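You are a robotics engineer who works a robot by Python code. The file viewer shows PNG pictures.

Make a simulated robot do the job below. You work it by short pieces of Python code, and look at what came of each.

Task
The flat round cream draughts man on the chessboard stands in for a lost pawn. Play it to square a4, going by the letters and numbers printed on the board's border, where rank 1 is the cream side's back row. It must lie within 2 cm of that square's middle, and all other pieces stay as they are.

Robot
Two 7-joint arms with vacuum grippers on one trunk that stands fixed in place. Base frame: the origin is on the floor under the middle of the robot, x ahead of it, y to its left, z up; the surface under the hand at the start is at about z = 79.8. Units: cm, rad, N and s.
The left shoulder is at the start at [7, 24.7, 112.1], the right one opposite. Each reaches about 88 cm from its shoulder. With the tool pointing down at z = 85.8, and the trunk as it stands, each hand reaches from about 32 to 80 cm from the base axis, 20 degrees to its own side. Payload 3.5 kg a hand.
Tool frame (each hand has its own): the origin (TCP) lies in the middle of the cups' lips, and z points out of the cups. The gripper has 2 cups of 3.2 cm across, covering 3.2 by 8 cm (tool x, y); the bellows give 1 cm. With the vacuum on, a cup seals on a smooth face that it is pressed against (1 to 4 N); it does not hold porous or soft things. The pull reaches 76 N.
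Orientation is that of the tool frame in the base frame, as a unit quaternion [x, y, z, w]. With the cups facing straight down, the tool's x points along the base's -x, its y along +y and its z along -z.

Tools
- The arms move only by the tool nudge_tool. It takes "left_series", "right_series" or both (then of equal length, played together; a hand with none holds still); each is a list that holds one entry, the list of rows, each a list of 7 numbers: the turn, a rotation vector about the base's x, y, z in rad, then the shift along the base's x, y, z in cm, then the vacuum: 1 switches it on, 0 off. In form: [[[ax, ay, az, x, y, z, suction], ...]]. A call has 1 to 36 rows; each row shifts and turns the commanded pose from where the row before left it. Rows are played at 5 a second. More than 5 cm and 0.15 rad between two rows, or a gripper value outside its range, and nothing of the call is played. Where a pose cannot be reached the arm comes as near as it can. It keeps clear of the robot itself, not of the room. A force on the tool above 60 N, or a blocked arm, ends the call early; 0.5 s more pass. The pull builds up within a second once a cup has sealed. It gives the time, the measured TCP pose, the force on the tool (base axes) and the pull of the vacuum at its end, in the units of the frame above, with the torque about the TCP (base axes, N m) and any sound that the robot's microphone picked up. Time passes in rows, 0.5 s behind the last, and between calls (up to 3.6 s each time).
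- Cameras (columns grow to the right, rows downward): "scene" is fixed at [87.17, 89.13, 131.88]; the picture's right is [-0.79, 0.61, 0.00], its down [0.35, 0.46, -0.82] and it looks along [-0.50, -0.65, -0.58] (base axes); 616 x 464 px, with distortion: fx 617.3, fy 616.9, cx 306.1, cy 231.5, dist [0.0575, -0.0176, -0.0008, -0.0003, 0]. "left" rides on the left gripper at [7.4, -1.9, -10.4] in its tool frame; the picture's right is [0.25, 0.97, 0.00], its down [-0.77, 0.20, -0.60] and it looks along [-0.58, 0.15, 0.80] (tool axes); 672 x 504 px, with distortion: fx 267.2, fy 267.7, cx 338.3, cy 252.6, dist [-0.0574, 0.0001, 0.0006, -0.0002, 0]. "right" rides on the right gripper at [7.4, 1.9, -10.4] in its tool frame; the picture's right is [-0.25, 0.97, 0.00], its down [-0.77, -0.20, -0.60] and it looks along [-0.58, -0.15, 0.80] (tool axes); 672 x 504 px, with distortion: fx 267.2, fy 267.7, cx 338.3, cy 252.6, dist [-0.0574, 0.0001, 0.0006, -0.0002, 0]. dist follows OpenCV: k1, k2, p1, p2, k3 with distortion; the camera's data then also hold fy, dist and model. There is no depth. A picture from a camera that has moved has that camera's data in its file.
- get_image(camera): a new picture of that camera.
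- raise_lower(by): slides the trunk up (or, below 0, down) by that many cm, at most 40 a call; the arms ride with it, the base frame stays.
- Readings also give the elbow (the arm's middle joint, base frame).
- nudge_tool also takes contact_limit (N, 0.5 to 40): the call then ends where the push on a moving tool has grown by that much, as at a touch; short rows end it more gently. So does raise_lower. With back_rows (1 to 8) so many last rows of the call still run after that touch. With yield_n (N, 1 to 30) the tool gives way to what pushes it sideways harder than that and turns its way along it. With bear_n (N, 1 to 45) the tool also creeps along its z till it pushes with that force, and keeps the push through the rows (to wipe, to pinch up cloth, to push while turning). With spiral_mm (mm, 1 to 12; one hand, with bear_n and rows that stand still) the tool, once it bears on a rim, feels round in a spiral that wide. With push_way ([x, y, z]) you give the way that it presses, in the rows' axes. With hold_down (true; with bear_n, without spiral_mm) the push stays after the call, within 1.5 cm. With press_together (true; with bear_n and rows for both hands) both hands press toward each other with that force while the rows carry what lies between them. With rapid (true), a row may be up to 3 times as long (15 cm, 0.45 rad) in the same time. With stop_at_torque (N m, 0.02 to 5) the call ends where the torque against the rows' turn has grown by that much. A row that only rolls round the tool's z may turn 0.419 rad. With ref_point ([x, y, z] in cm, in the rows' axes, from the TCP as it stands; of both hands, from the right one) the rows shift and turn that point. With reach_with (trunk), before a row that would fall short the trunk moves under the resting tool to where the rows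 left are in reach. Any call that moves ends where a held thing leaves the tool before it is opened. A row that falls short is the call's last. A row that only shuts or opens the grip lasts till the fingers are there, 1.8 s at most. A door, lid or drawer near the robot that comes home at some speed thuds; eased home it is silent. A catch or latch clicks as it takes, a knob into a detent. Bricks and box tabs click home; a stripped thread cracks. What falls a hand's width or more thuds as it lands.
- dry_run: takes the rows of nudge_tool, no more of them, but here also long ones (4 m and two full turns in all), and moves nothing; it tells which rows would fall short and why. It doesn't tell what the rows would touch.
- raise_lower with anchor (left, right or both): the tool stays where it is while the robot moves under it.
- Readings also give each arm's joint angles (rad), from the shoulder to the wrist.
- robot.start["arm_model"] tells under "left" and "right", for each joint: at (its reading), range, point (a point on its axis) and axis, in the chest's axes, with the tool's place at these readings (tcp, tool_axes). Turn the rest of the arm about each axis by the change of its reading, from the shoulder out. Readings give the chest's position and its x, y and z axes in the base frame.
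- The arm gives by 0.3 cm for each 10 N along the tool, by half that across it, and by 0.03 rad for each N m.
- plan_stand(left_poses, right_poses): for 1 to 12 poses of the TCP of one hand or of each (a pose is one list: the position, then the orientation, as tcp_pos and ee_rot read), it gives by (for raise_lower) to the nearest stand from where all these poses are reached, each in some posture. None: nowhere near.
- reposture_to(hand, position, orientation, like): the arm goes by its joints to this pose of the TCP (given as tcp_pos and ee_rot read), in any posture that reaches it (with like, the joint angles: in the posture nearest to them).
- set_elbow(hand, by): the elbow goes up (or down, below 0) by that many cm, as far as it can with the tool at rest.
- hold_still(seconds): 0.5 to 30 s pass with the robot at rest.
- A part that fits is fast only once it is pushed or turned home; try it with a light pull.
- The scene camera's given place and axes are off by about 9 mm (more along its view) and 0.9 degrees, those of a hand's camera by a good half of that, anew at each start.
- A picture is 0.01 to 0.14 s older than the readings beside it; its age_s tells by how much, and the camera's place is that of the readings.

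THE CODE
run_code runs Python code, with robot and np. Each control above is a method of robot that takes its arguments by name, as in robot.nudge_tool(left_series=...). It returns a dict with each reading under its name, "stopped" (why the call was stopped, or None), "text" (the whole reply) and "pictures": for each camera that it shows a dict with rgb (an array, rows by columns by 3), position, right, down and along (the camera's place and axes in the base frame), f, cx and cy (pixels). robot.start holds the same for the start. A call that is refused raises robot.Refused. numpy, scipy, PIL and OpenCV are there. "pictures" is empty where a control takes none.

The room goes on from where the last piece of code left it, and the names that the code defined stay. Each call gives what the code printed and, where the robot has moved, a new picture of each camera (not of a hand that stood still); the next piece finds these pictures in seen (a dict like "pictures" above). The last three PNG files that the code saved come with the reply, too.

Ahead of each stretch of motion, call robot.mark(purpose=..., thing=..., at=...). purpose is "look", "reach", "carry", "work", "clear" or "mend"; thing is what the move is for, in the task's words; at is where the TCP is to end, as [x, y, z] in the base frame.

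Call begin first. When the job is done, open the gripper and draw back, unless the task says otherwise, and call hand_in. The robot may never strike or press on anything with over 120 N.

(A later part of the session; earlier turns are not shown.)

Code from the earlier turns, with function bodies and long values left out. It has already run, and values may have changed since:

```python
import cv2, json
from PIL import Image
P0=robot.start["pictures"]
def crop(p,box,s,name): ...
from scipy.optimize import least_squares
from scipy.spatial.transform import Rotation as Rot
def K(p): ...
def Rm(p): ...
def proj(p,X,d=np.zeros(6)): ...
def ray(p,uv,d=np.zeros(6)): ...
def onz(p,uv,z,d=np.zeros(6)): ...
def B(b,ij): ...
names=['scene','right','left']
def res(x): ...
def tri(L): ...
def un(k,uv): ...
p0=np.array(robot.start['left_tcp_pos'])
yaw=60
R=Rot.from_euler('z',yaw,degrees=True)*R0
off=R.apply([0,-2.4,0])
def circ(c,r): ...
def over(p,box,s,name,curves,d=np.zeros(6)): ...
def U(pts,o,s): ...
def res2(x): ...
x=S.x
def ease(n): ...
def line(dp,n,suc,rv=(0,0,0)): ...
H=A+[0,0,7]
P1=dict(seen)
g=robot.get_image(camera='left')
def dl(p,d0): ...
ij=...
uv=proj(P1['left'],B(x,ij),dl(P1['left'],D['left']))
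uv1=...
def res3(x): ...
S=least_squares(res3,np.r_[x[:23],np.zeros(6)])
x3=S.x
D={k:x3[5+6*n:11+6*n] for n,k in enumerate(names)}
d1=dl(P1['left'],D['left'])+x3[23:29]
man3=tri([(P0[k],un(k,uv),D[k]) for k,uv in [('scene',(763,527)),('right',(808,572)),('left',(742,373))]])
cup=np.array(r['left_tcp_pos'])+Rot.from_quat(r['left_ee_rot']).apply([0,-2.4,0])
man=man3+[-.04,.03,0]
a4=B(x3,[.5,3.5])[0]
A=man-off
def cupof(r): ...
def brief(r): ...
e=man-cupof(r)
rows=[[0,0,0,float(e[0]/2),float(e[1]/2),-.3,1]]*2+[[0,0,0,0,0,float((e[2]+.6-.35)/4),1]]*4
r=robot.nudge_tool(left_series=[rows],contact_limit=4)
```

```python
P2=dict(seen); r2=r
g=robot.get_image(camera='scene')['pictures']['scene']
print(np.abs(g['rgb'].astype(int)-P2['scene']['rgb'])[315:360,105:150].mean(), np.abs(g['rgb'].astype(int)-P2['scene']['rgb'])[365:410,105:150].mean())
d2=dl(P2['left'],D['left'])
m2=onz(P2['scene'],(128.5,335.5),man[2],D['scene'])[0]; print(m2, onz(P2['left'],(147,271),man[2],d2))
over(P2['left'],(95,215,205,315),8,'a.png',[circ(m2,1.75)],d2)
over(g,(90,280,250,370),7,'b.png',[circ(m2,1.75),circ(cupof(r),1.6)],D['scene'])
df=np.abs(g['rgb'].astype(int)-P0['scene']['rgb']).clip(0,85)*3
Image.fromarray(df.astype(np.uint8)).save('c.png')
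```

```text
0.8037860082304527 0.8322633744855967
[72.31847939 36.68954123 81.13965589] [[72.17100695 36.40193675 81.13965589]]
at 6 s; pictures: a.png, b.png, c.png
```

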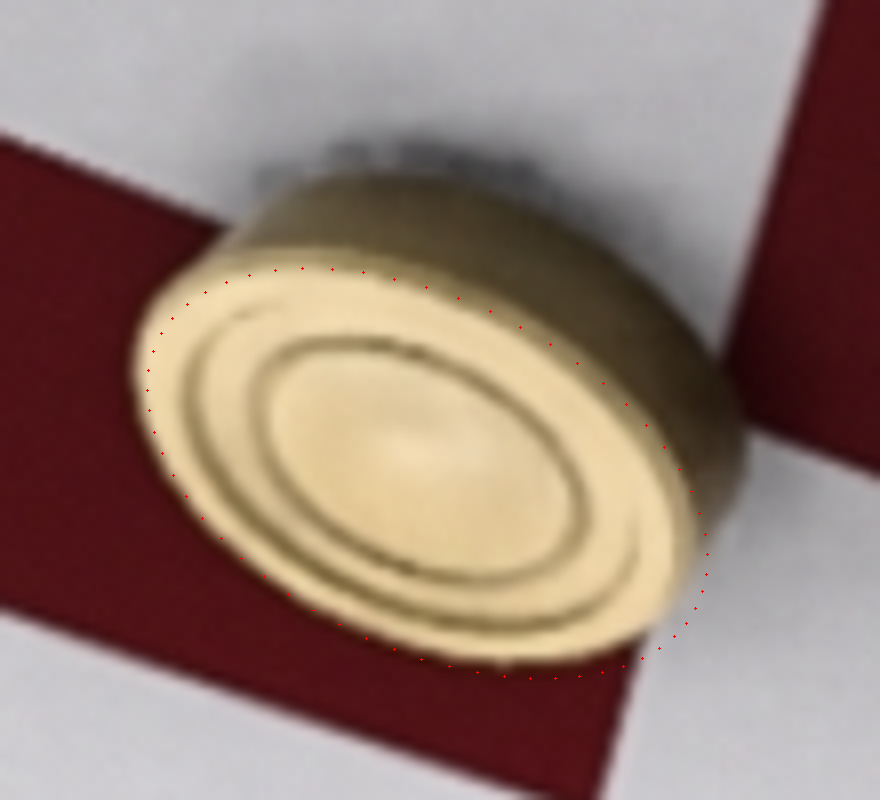

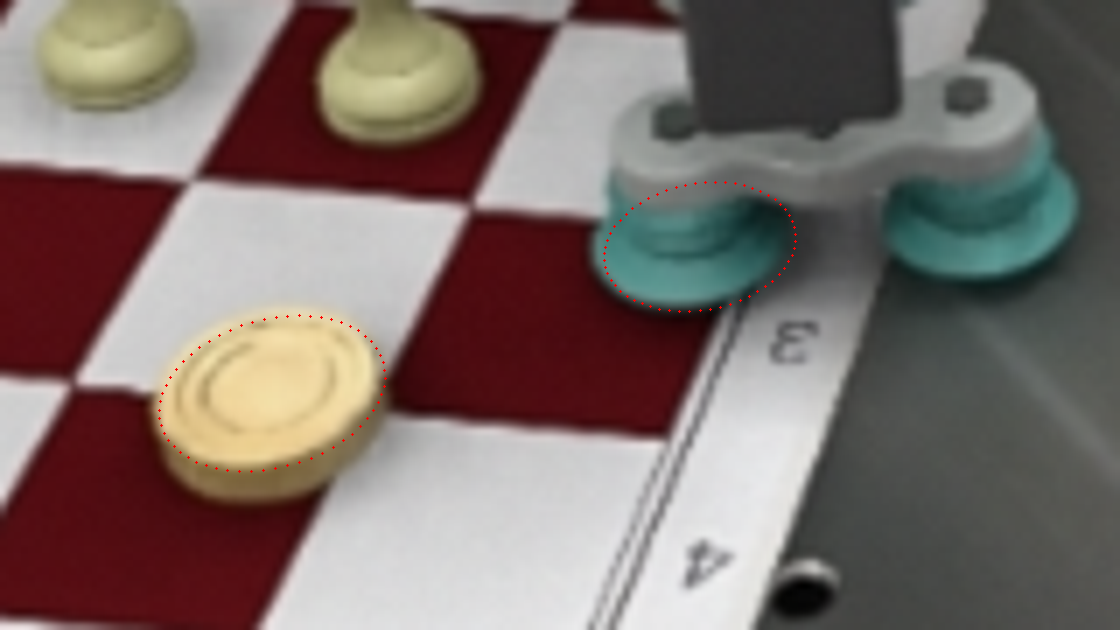

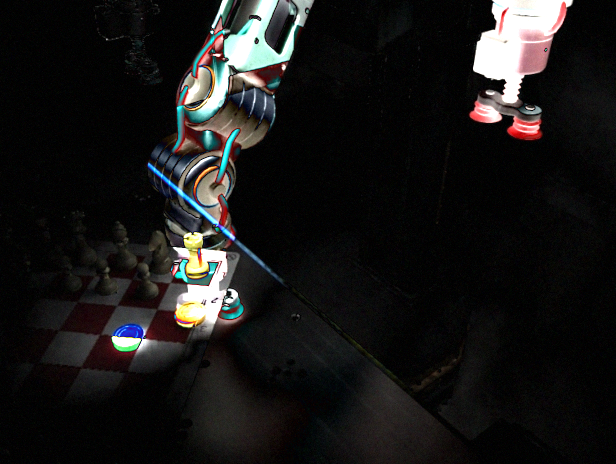

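```python
ij2=np.array([(1,1),(1,2),(1,4),(1,5),(2,3),(2,4),(2,5),(3,4)],float)
uv=proj(P2['left'],B(x3,ij2),d2)
uv2=cv2.cornerSubPix(P2['left']['rgb'][:,:,1].copy(),uv.astype(np.float32).reshape(-1,1,2).copy(),(5,5),(-1,-1),(3,50,1e-3))[:,0].astype(float)
print(np.round(uv2-uv,1))
ringL=U([(255,400),(285,355),(350,342),(420,352),(500,390),(560,450),(583,510),(555,565),(480,582),(400,567),(320,525),(270,465)],(95,215),8)
ringS=U([(198,397),(215,365),(250,343),(300,343),(333,375),(315,410),(270,431),(220,425)],(90,280),7)
ring1=U([(368,310),(400,235),(475,203),(560,235),(603,315),(570,400),(490,429),(410,398)],(240,150),8)
def res4(x):
    dd=dl(P2['left'],x[17:23])+x[29:35]; m=x[35:38]; rr=x[38]
    d1=dl(P1['left'],x[17:23])+x[23:29]
    return np.r_[res3(x),((proj(P2['left'],B(x,ij2),dd)-uv2)/.25).ravel(),x[29:32]/.002,x[32:35]/.06,
      (np.linalg.norm(onz(P2['left'],ringL,m[2],dd)-m,axis=1)-rr)/.03,(np.linalg.norm(onz(P2['scene'],ringS,m[2],x[5:11])-m,axis=1)-rr)/.06,
      (np.linalg.norm(onz(P1['left'],ring1,m[2],d1)[:,:2]-x[39:41],axis=1)-rr)/.03]
S=least_squares(res4,np.r_[x3,np.zeros(6),m2,1,man[:2]]); x4=S.x
print(x4[:5].round(3),x4[5:35].reshape(5,6).round(3),x4[35:].round(2),S.cost)
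m2=x4[35:38]; a4=B(x4,[.5,3.5])[0]; print(a4)
c=cupof(r)
print(robot.dry_run(left_series=[[[0,0,0,0,0,2.5,0],[0,0,0,float(m2[0]-c[0]),float(m2[1]-c[1]),0,0],[0,0,0,0,0,-2.5,0]]])['text'])
```

```text
Traceback (most recent call last):
  File "code10", line 4, in <module>
    uv2=cv2.cornerSubPix(P2['left']['rgb'][:,:,1].copy(),uv.astype(np.float32).reshape(-1,1,2).copy(),(5,5),(-1,-1),(3,50,1e-3))[:,0].astype(float)
        ~~~~~~~~~~~~~~~~^^^^^^^^^^^^^^^^^^^^^^^^^^^^^^^^^^^^^^^^^^^^^^^^^^^^^^^^^^^^^^^^^^^^^^^^^^^^^^^^^^^^^^^^^^^^^^^^^^^^^^^^
cv2.error: OpenCV(4.12.0) /io/opencv/modules/imgproc/src/cornersubpix.cpp:99: error: (-215:Assertion failed) Rect(0, 0, src.cols, src.rows).contains(cT) in function 'cornerSubPix'
at 6 s; pictures: none, as the robot has not moved
```

```python
ij2=np.array([(1,1),(1,2),(1,4),(1,5),(2,3),(2,4),(2,5),(3,5)],float)
uv=proj(P2['left'],B(x3,ij2),d2); ok=uv[:,0]>8; ij2=ij2[ok]; uv=uv[ok]
uv2=cv2.cornerSubPix(P2['left']['rgb'][:,:,1].copy(),uv.astype(np.float32).reshape(-1,1,2).copy(),(5,5),(-1,-1),(3,50,1e-3))[:,0].astype(float)
print(np.round(uv2-uv,1))
ringL=U([(255,400),(285,355),(350,342),(420,352),(500,390),(560,450),(583,510),(555,565),(480,582),(400,567),(320,525),(270,465)],(95,215),8)
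ringS=U([(198,397),(215,365),(250,343),(300,343),(333,375),(315,410),(270,431),(220,425)],(90,280),7)
ring1=U([(368,310),(400,235),(475,203),(560,235),(603,315),(570,400),(490,429),(410,398)],(240,150),8)
def res4(x):
    dd=dl(P2['left'],x[17:23])+x[29:35]; m=x[35:38]; rr=x[38]
    d1=dl(P1['left'],x[17:23])+x[23:29]
    return np.r_[res3(x),((proj(P2['left'],B(x,ij2),dd)-uv2)/.25).ravel(),x[29:32]/.002,x[32:35]/.06,
      (np.linalg.norm(onz(P2['left'],ringL,m[2],dd)-m,axis=1)-rr)/.03,(np.linalg.norm(onz(P2['scene'],ringS,m[2],x[5:11])-m,axis=1)-rr)/.06,
      (np.linalg.norm(onz(P1['left'],ring1,m[2],d1)[:,:2]-x[39:41],axis=1)-rr)/.03]
S=least_squares(res4,np.r_[x3,np.zeros(6),m2,1,man[:2]]); x4=S.x
print(x4[:5].round(3),x4[5:35].reshape(5,6).round(3),x4[35:].round(2),S.cost)
m2=x4[35:38]; a4=B(x4,[.5,3.5])[0]; print(a4)
c=cupof(r)
print(robot.dry_run(left_series=[[[0,0,0,0,0,2.5,0],[0,0,0,float(m2[0]-c[0]),float(m2[1]-c[1]),0,0],[0,0,0,0,0,-2.5,0]]])['text'])
```

```text
[[-0.8  3.1]
 [ 0.   1.7]
 [ 0.7  0.3]
 [ 1.  -0.2]
 [ 1.4  1.4]
 [ 1.6  0.7]
 [ 1.6  0.1]
 [ 2.1  0.4]]
[56.894 30.139 80.224  0.78   4.994] [[-0.     0.003 -0.001  0.149 -0.268 -0.846]
 [-0.004 -0.001 -0.     0.023  0.253  0.195]
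 [-0.004 -0.004  0.004 -0.641  0.171 -0.011]
 [-0.    -0.002 -0.001  0.052 -0.008  0.008]
 [ 0.001 -0.002 -0.002 -0.062 -0.054  0.033]] [72.35 36.5  81.12  1.04 64.89 37.34] 22.308363822458244
[71.07131838 40.66322664 80.22445996]
every row is in reach
at 6 s; pictures: scene
```

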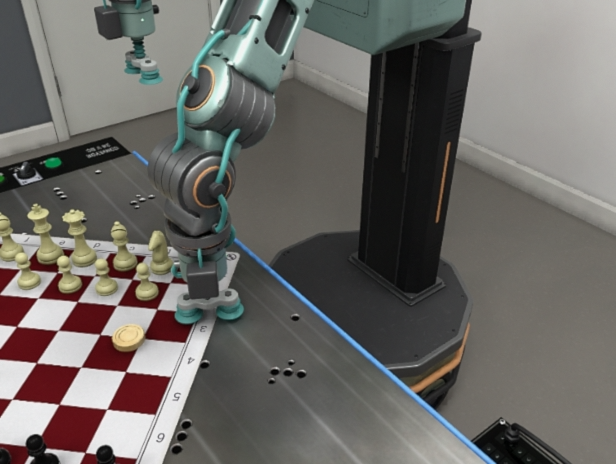

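```python
def bez(ctrl,n,suc):
    t=np.r_[0,np.cumsum(ease(n))][:,None]; a,b,c,d=[np.array(q,float) for q in ctrl]
    P=(1-t)**3*a+3*t*(1-t)**2*b+3*t**2*(1-t)*c+t**3*d
    return [[0,0,0,*map(float,q),suc] for q in np.diff(P,axis=0)]
c=cupof(r); T=m2+[-.04,0,1.2]
robot.mark(purpose="mend",thing="cream draughts man",at=[float(v) for v in T-off])
r=robot.nudge_tool(left_series=[bez([c,c+[0,0,3.5],T+[0,0,1.8],T],10,0)]); brief(r)
g=robot.get_image(camera='scene')['pictures']['scene']; gl=robot.get_image(camera='left')['pictures']['left']
over(g,(90,280,210,370),8,'a.png',[circ(m2,1.75),circ(cupof(r),1.6)],x4[5:11])
over(gl,(230,180,350,290),8,'b.png',[circ(m2,1.75),circ(cupof(r),1.6)],dl(gl,x4[17:23]))
```

```text
{'stopped': None, 'left_tcp_pos': [70.18, 37.6, 82.31], 'left_ee_rot': [-0.501, 0.866, 0.002, 0.001], 'left_wrist_force': [0.9, 0.9, 0.1], 'left_wrist_torque': [-0.01, -0.01, -0.01], 'left_pull': 0.0} [72.26 36.4  82.3 ]
at 9 s; pictures: scene, left, a.png, b.png
```

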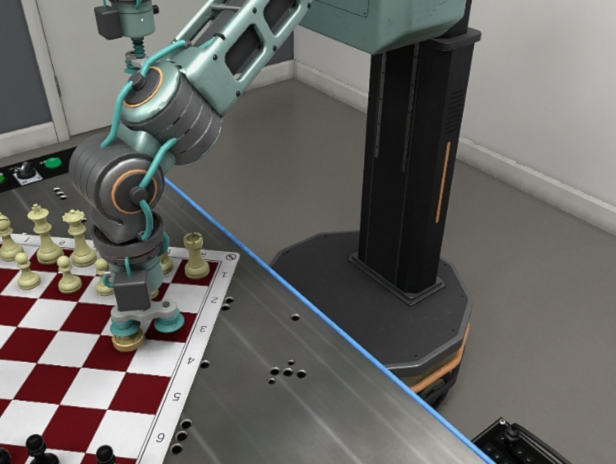

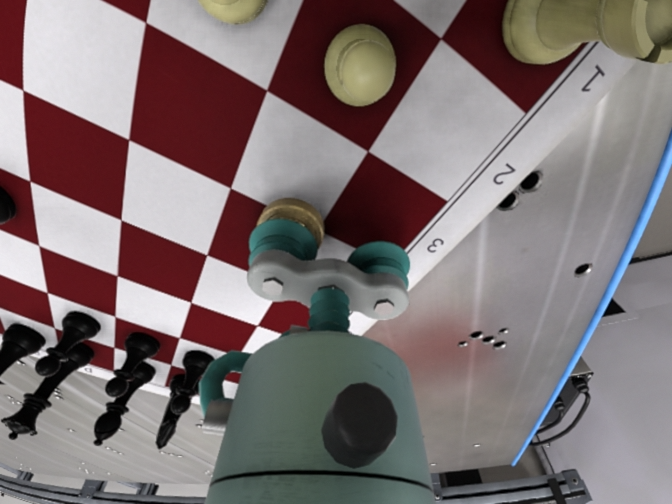

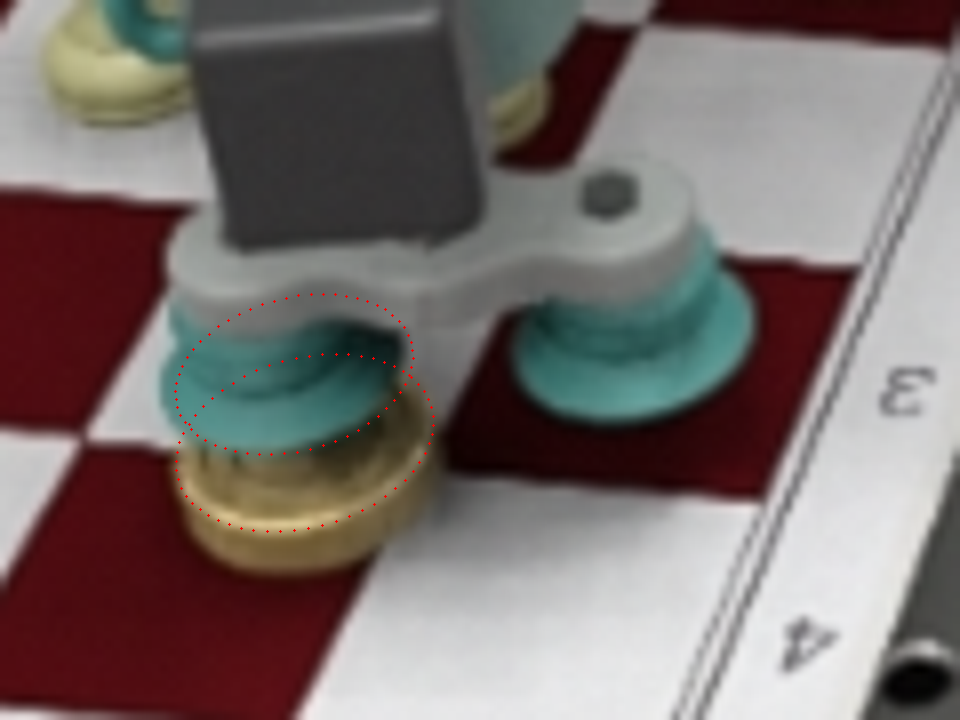

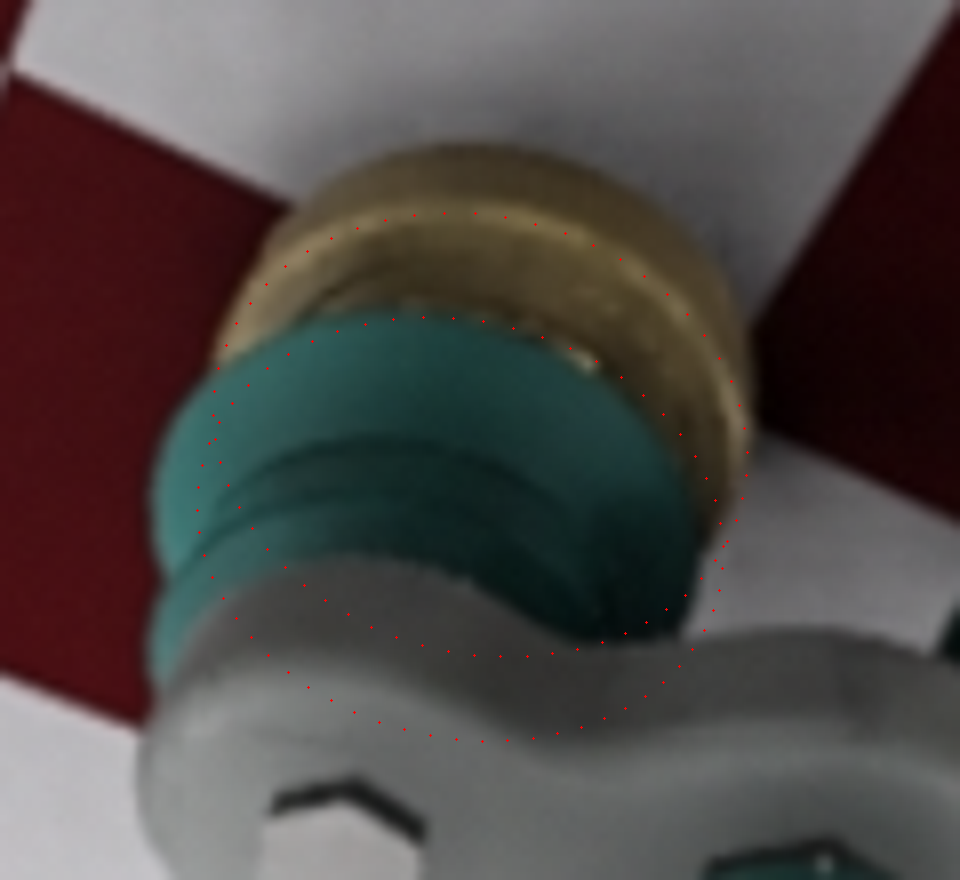

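```python
robot.mark(purpose="reach",thing="cream draughts man",at=[float(v) for v in m2-off])
rows=[[0,0,0,-.015,.06,-.4,1]]*2+[[0,0,0,0,0,-.2,1]]*4
r=robot.nudge_tool(left_series=[rows],contact_limit=4); brief(r); print(r['text'])
```

```text
{'stopped': "stopped in row 6 (left hand): the force on the tool changed by as much as was asked; the commanded pose now lies on the row's line, as far along as the tool got", 'left_tcp_pos': [70.31, 37.94, 81.17], 'left_ee_rot': [-0.501, 0.865, -0.026, 0.013], 'left_wrist_force': [0.4, -0.2, 0.7], 'left_wrist_torque': [-0.45, -0.82, 0.01], 'left_pull': 37.6} [72.39 36.75 81.31]
clock: 10.7
left_tcp_pos: [70.31, 37.94, 81.17]
left_ee_rot: [-0.501, 0.865, -0.026, 0.013]
left_wrist_force: [0.4, -0.2, 0.7]
left_wrist_torque: [-0.45, -0.82, 0.01]
left_pull: 37.6
left_joint angles: [1.813, 0.195, -0.154, 0.878, -0.227, -0.878, 1.005]
left_elbow: [41.77, 32.07, 117.53]
right_tcp_pos: [53.71, 7.2, 98.34]
right_ee_rot: [-0.001, 1.0, 0.0, 0.0]
right_wrist_force: [0.4, 0.5, -0.2]
right_wrist_torque: [-0.01, 0.01, -0.02]
right_pull: 0.0
right_joint angles: [2.075, -0.199, 1.161, 1.199, 1.272, -0.644, -0.178]
right_elbow: [37.98, -14.61, 127.55]
left joints allow a turn about the tool's z of: [4.887, -3.142]
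trunk travel left (down, up): [-61.7, 22.3]
chest position: [-0.02, -0.03, 112.05]
chest axes: [[1.0, 0.0, 0.0001], [0.0, 1.0, -0.0001], [-0.0001, 0.0001, 1.0]]
stopped in row 6 (left hand): the force on the tool changed by as much as was asked; the commanded pose now lies on the row's line, as far along as the tool got
at 11 s; pictures: scene, left
```

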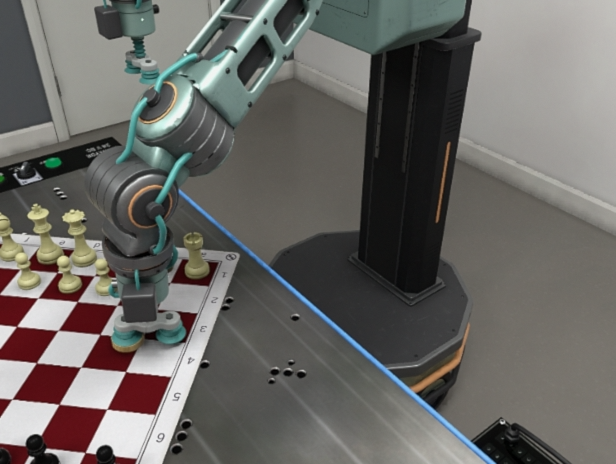

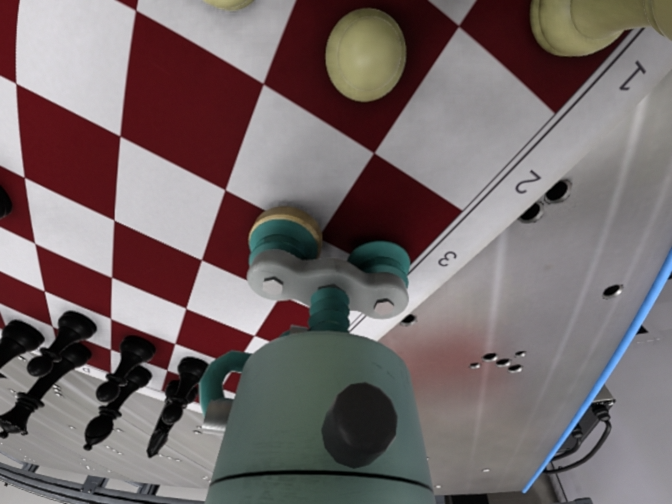

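```python
r3=r
g=robot.get_image(camera='scene')['pictures']['scene']; gl=robot.get_image(camera='left')['pictures']['left']
over(g,(90,280,210,370),8,'a.png',[circ(m2,1.75)],x4[5:11])
over(gl,(230,180,430,320),6,'b.png',[circ(m2,1.75)],dl(gl,x4[17:23]))
ijc=np.array([(1,1),(1,2),(2,2),(2,3),(2,4),(3,3),(3,4),(3,5),(4,4)],float)
over(gl,(0,0,672,504),2,'c.png',[B(x4,ijc)],dl(gl,x4[17:23]))
print((Rot.from_quat(r['left_ee_rot'])*R.inv()).as_rotvec(), proj(gl,B(x4,ijc),dl(gl,x4[17:23])).round(1))
```

```text
[-0.03203671 -0.04852179  0.00275775] [[455.   30.1]
 [371.6 155.2]
 [261.7  86.9]
 [224.  191.6]
 [200.6 261.1]
 [119.3 138.2]
 [113.3 221.5]
 [110.9 278.7]
 [ 23.7 178.9]]
at 11 s; pictures: a.png, b.png, c.png
```

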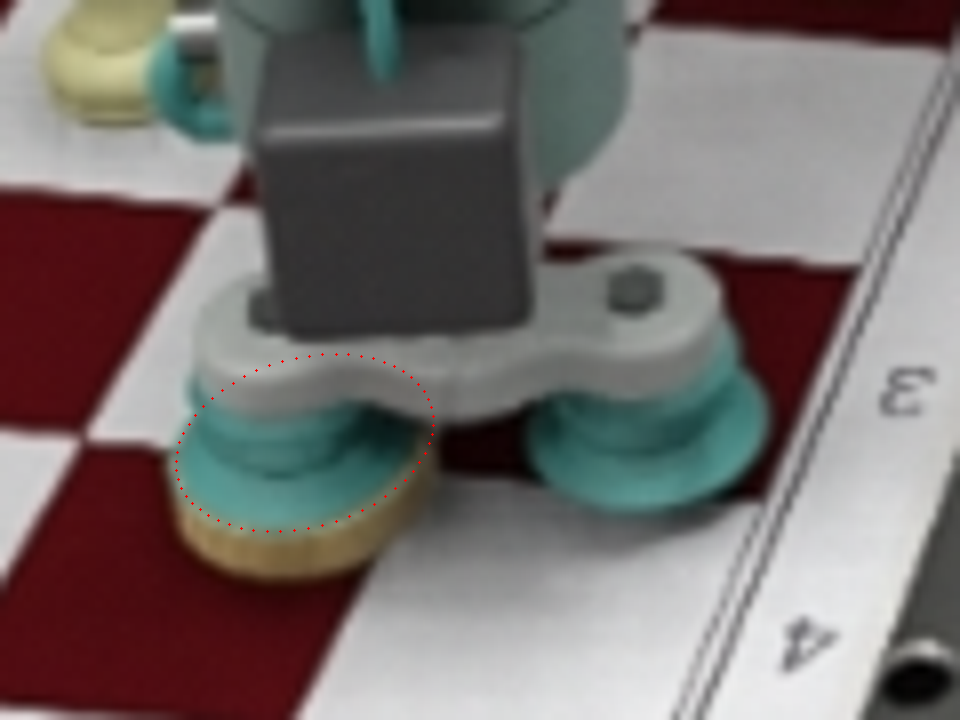

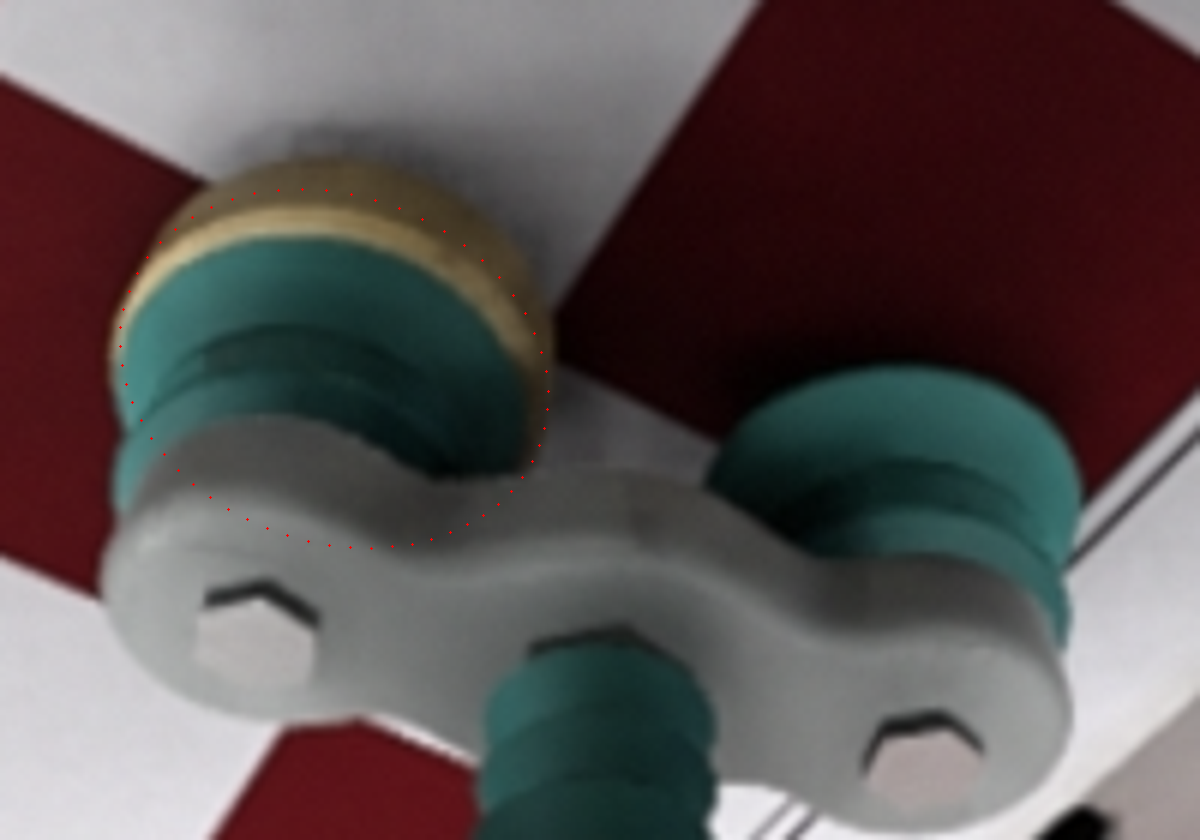

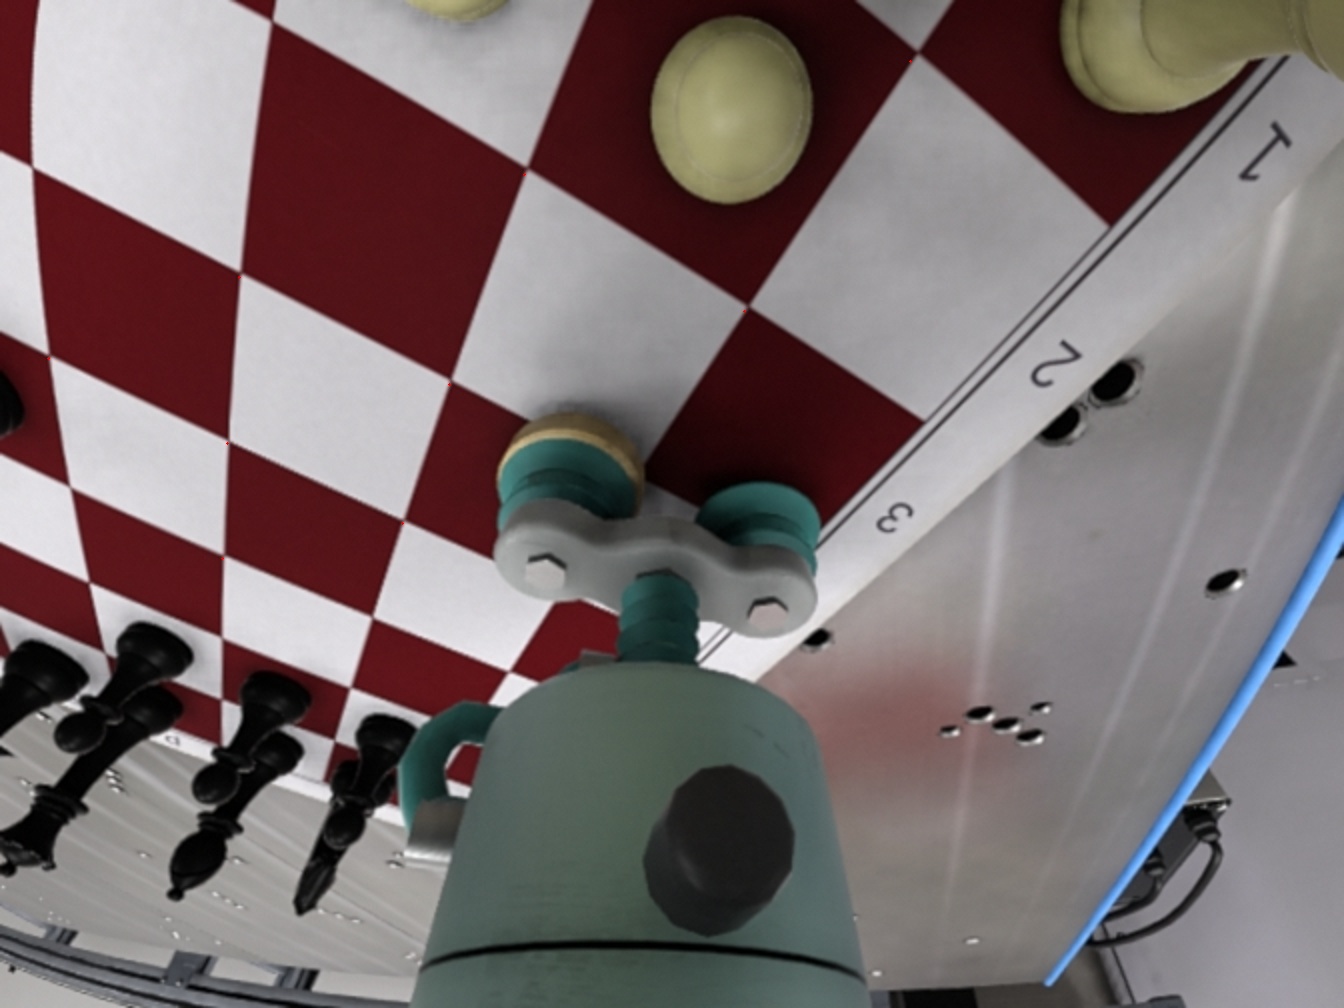

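```python
dxy=np.r_[a4[:2]-m2[:2]-[.08,.08],0]
tcp=np.array(r['left_tcp_pos'])
robot.mark(purpose="carry",thing="cream draughts man to square a4",at=[float(v) for v in tcp+dxy])
Z=np.zeros(3)
r=robot.nudge_tool(left_series=[bez([Z,Z+[0,0,2.8],dxy+[0,0,2.8],dxy+[0,0,.7]],9,1)]); brief(r)
g=robot.get_image(camera='scene')['pictures']['scene']; gl=robot.get_image(camera='left')['pictures']['left']
tp=np.r_[a4[:2],cupof(r)[2]-.1]
over(g,(100,290,220,385),8,'a.png',[circ(tp,1.75)],x4[5:11])
over(gl,(200,160,400,320),5,'b.png',[circ(tp,1.75)],dl(gl,x4[17:23]))
```

```text
{'stopped': None, 'left_tcp_pos': [68.91, 41.89, 81.8], 'left_ee_rot': [-0.502, 0.865, -0.014, 0.008], 'left_wrist_force': [-0.3, 0.3, -0.3], 'left_wrist_torque': [-0.45, -0.79, -0.01], 'left_pull': 37.6} [70.99 40.7  81.88]
at 13 s; pictures: scene, left, a.png, b.png
```

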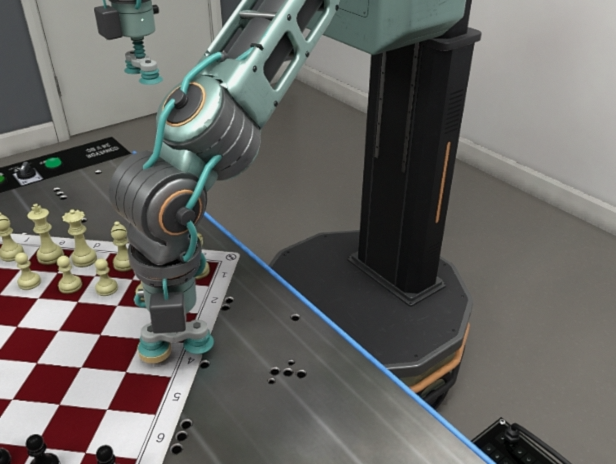

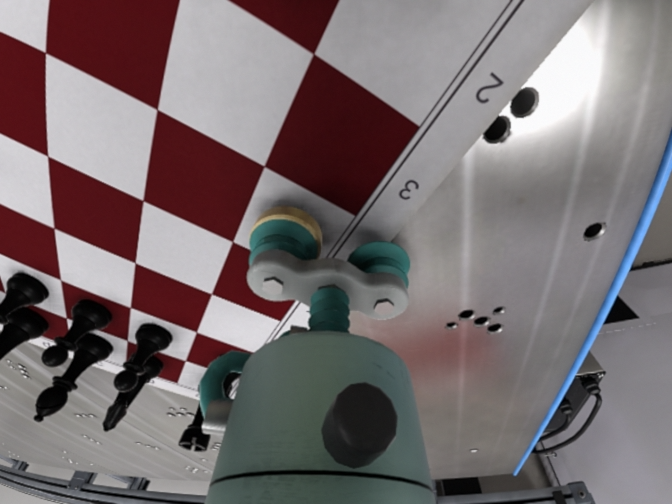

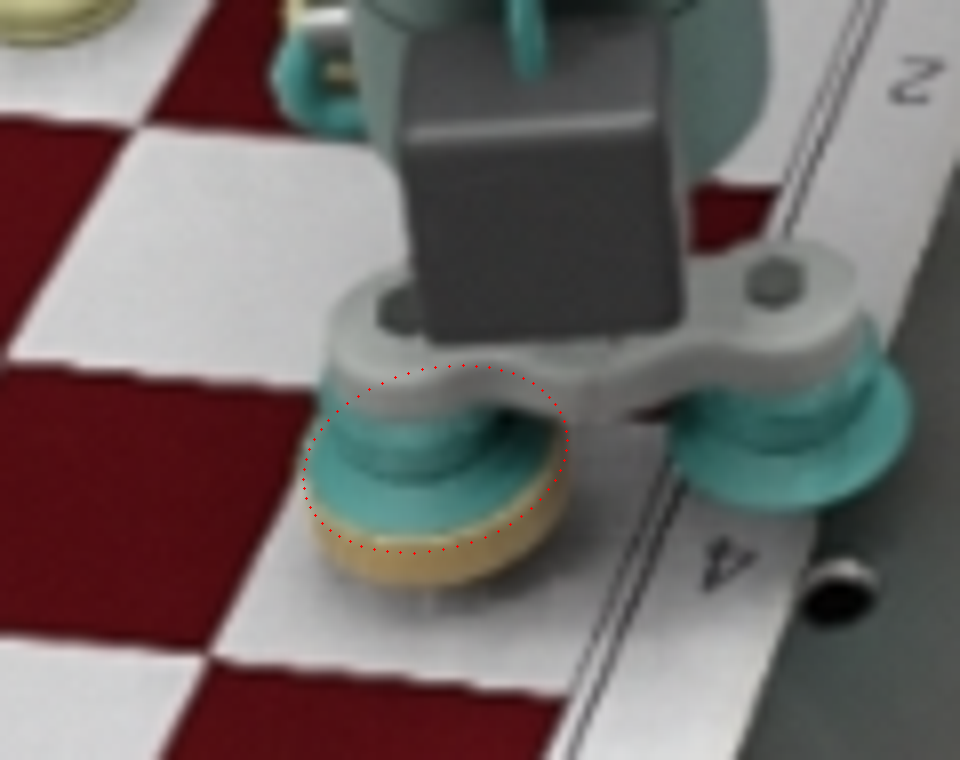

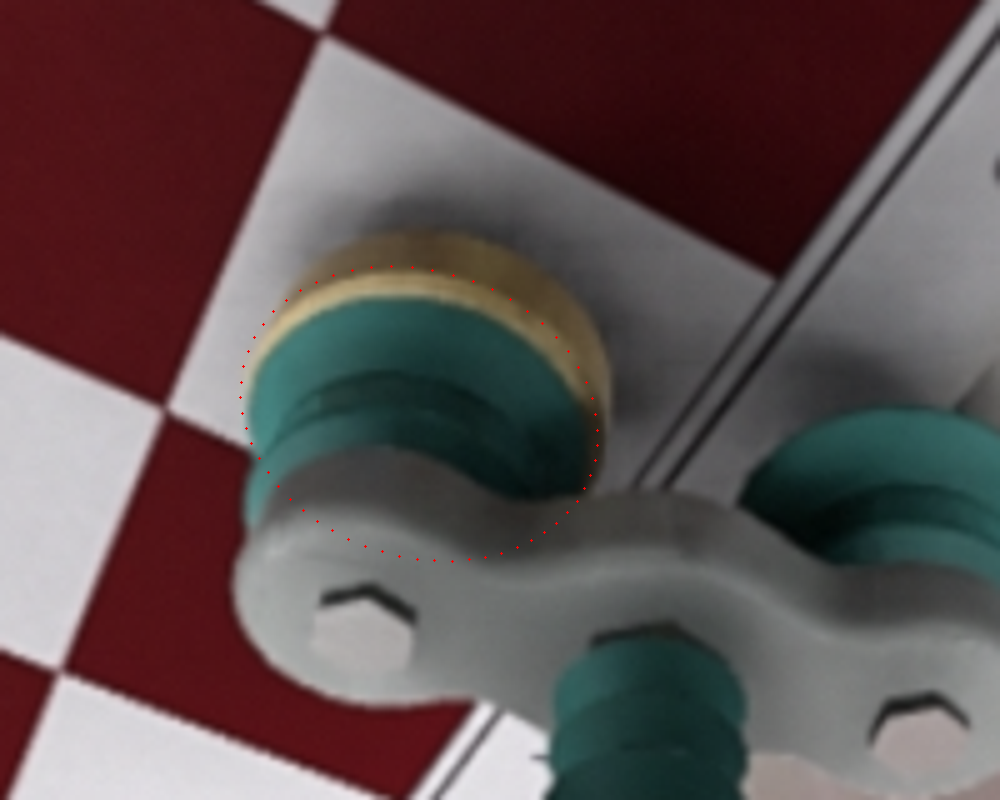

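```python
r=robot.nudge_tool(left_series=[[[0,0,0,0,0,-.2,1]]*5],contact_limit=3); brief(r)
```

```text
{'stopped': "stopped in row 5 (left hand): the force on the tool changed by as much as was asked; the commanded pose now lies on the row's line, as far along as the tool got", 'left_tcp_pos': [68.88, 42.04, 81.1], 'left_ee_rot': [-0.502, 0.865, -0.014, 0.009], 'left_wrist_force': [-0.6, -0.6, 0.5], 'left_wrist_torque': [-0.44, -0.77, 0.01], 'left_pull': 37.7} [70.96 40.85 81.18]
at 15 s; pictures: scene, left
```

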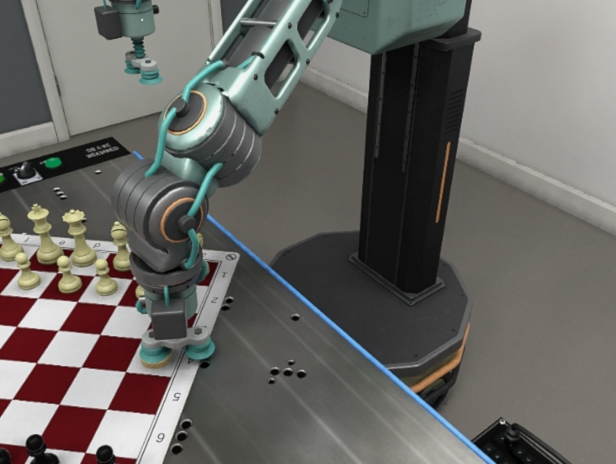

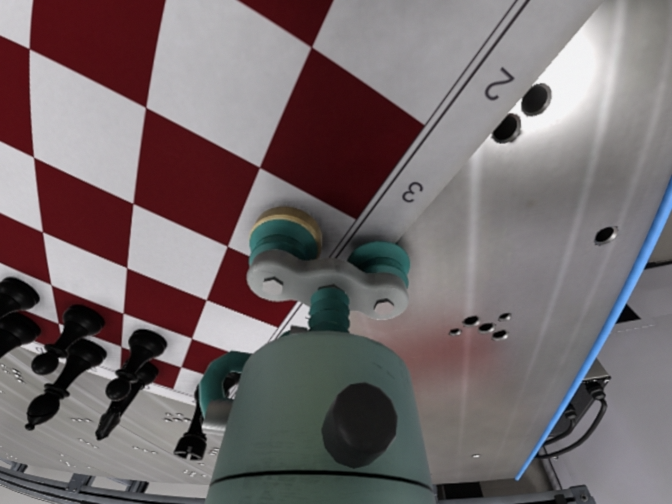

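```python
tcp=np.array(r['left_tcp_pos']); E=np.array([-6,4,15.])
robot.mark(purpose="clear",thing="cream draughts man",at=[float(v) for v in tcp+E])
r=robot.nudge_tool(left_series=[[[0,0,0,0,0,0,0]]*2]); brief(r)
if r['left_pull']<1:
    r=robot.nudge_tool(left_series=[bez([Z,[0,0,6],[0,0,11],E],9,0)]); brief(r)
g=robot.get_image(camera='scene')['pictures']['scene']; gl=robot.get_image(camera='left')['pictures']['left']
tp=np.r_[a4[:2],m2[2]]
over(g,(0,180,280,464),4,'a.png',[circ(tp,1.75),tp],x4[5:11])
df=np.abs(g['rgb'].astype(int)-P0['scene']['rgb']).clip(0,85)*3
Image.fromarray(df.astype(np.uint8)).save('b.png')
gr=robot.get_image(camera='right')['pictures']['right']
im=np.hstack([P0['right']['rgb'][70:420,360:],gr['rgb'][70:420,360:]]); Image.fromarray(im).resize((im.shape[1]*2,im.shape[0]*2),Image.BICUBIC).save('c.png')
```

```text
{'stopped': None, 'left_tcp_pos': [68.83, 42.03, 81.16], 'left_ee_rot': [-0.502, 0.865, -0.014, 0.008], 'left_wrist_force': [0.2, -0.1, -0.4], 'left_wrist_torque': [0.0, 0.0, -0.03], 'left_pull': 0.0} [70.91 40.84 81.24]
{'stopped': None, 'left_tcp_pos': [62.97, 45.99, 96.25], 'left_ee_rot': [-0.502, 0.865, -0.014, 0.008], 'left_wrist_force': [-0.2, -0.4, 0.5], 'left_wrist_torque': [0.01, -0.04, 0.01], 'left_pull': 0.1} [65.05 44.8  96.33]
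at 19 s; pictures: scene, left, a.png, b.png, c.png
```

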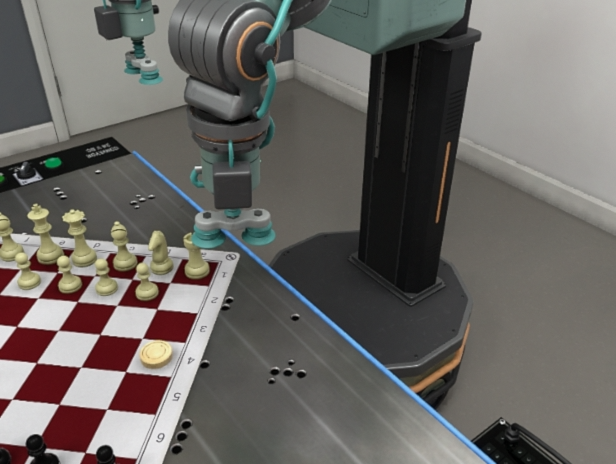

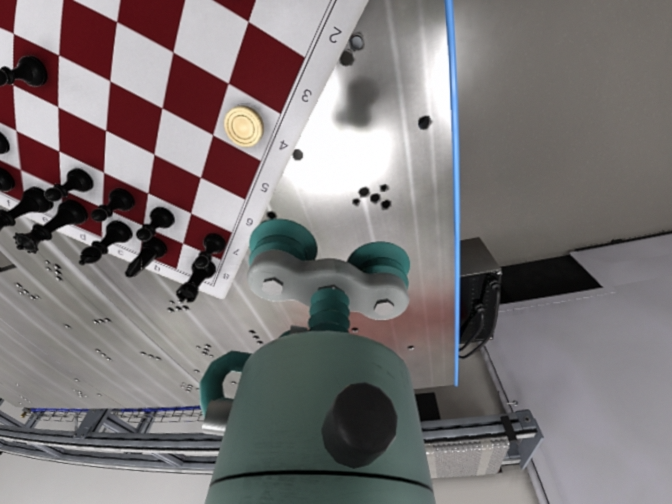

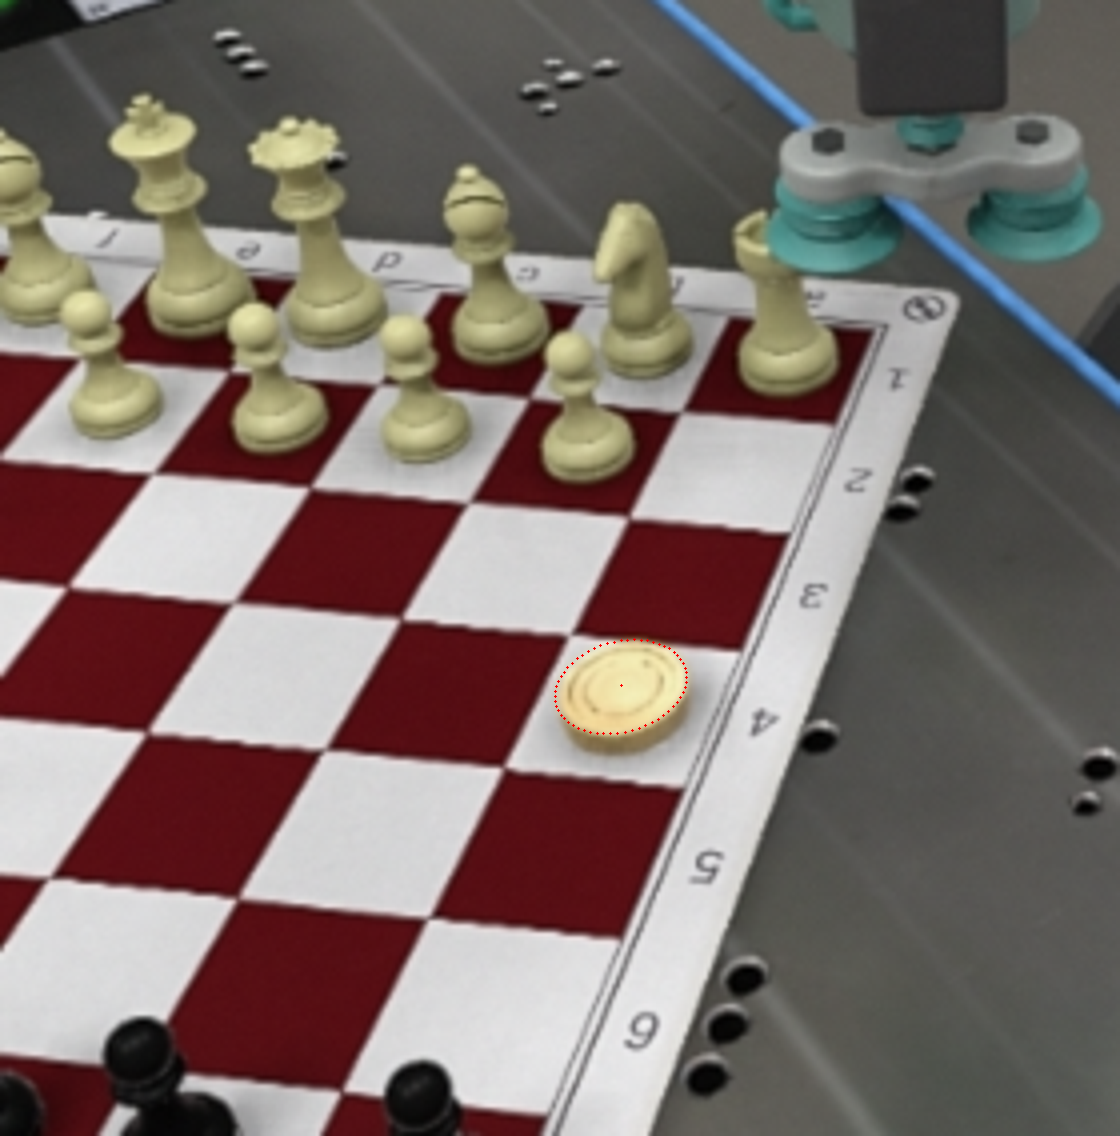

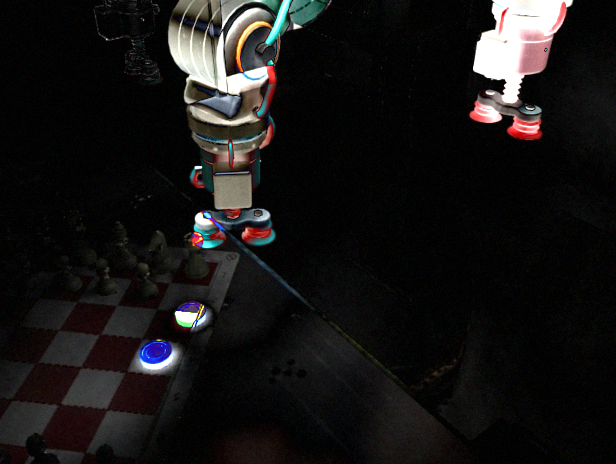

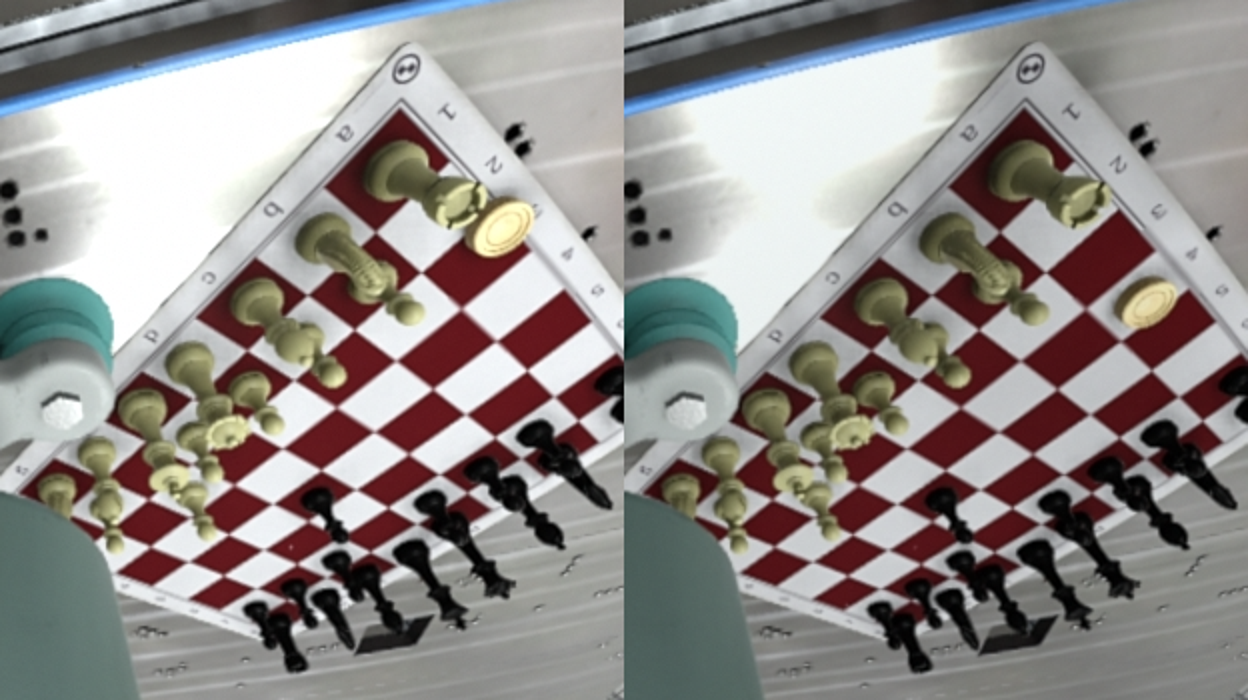

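Request:
hand_in()

```text
Handed in.
```

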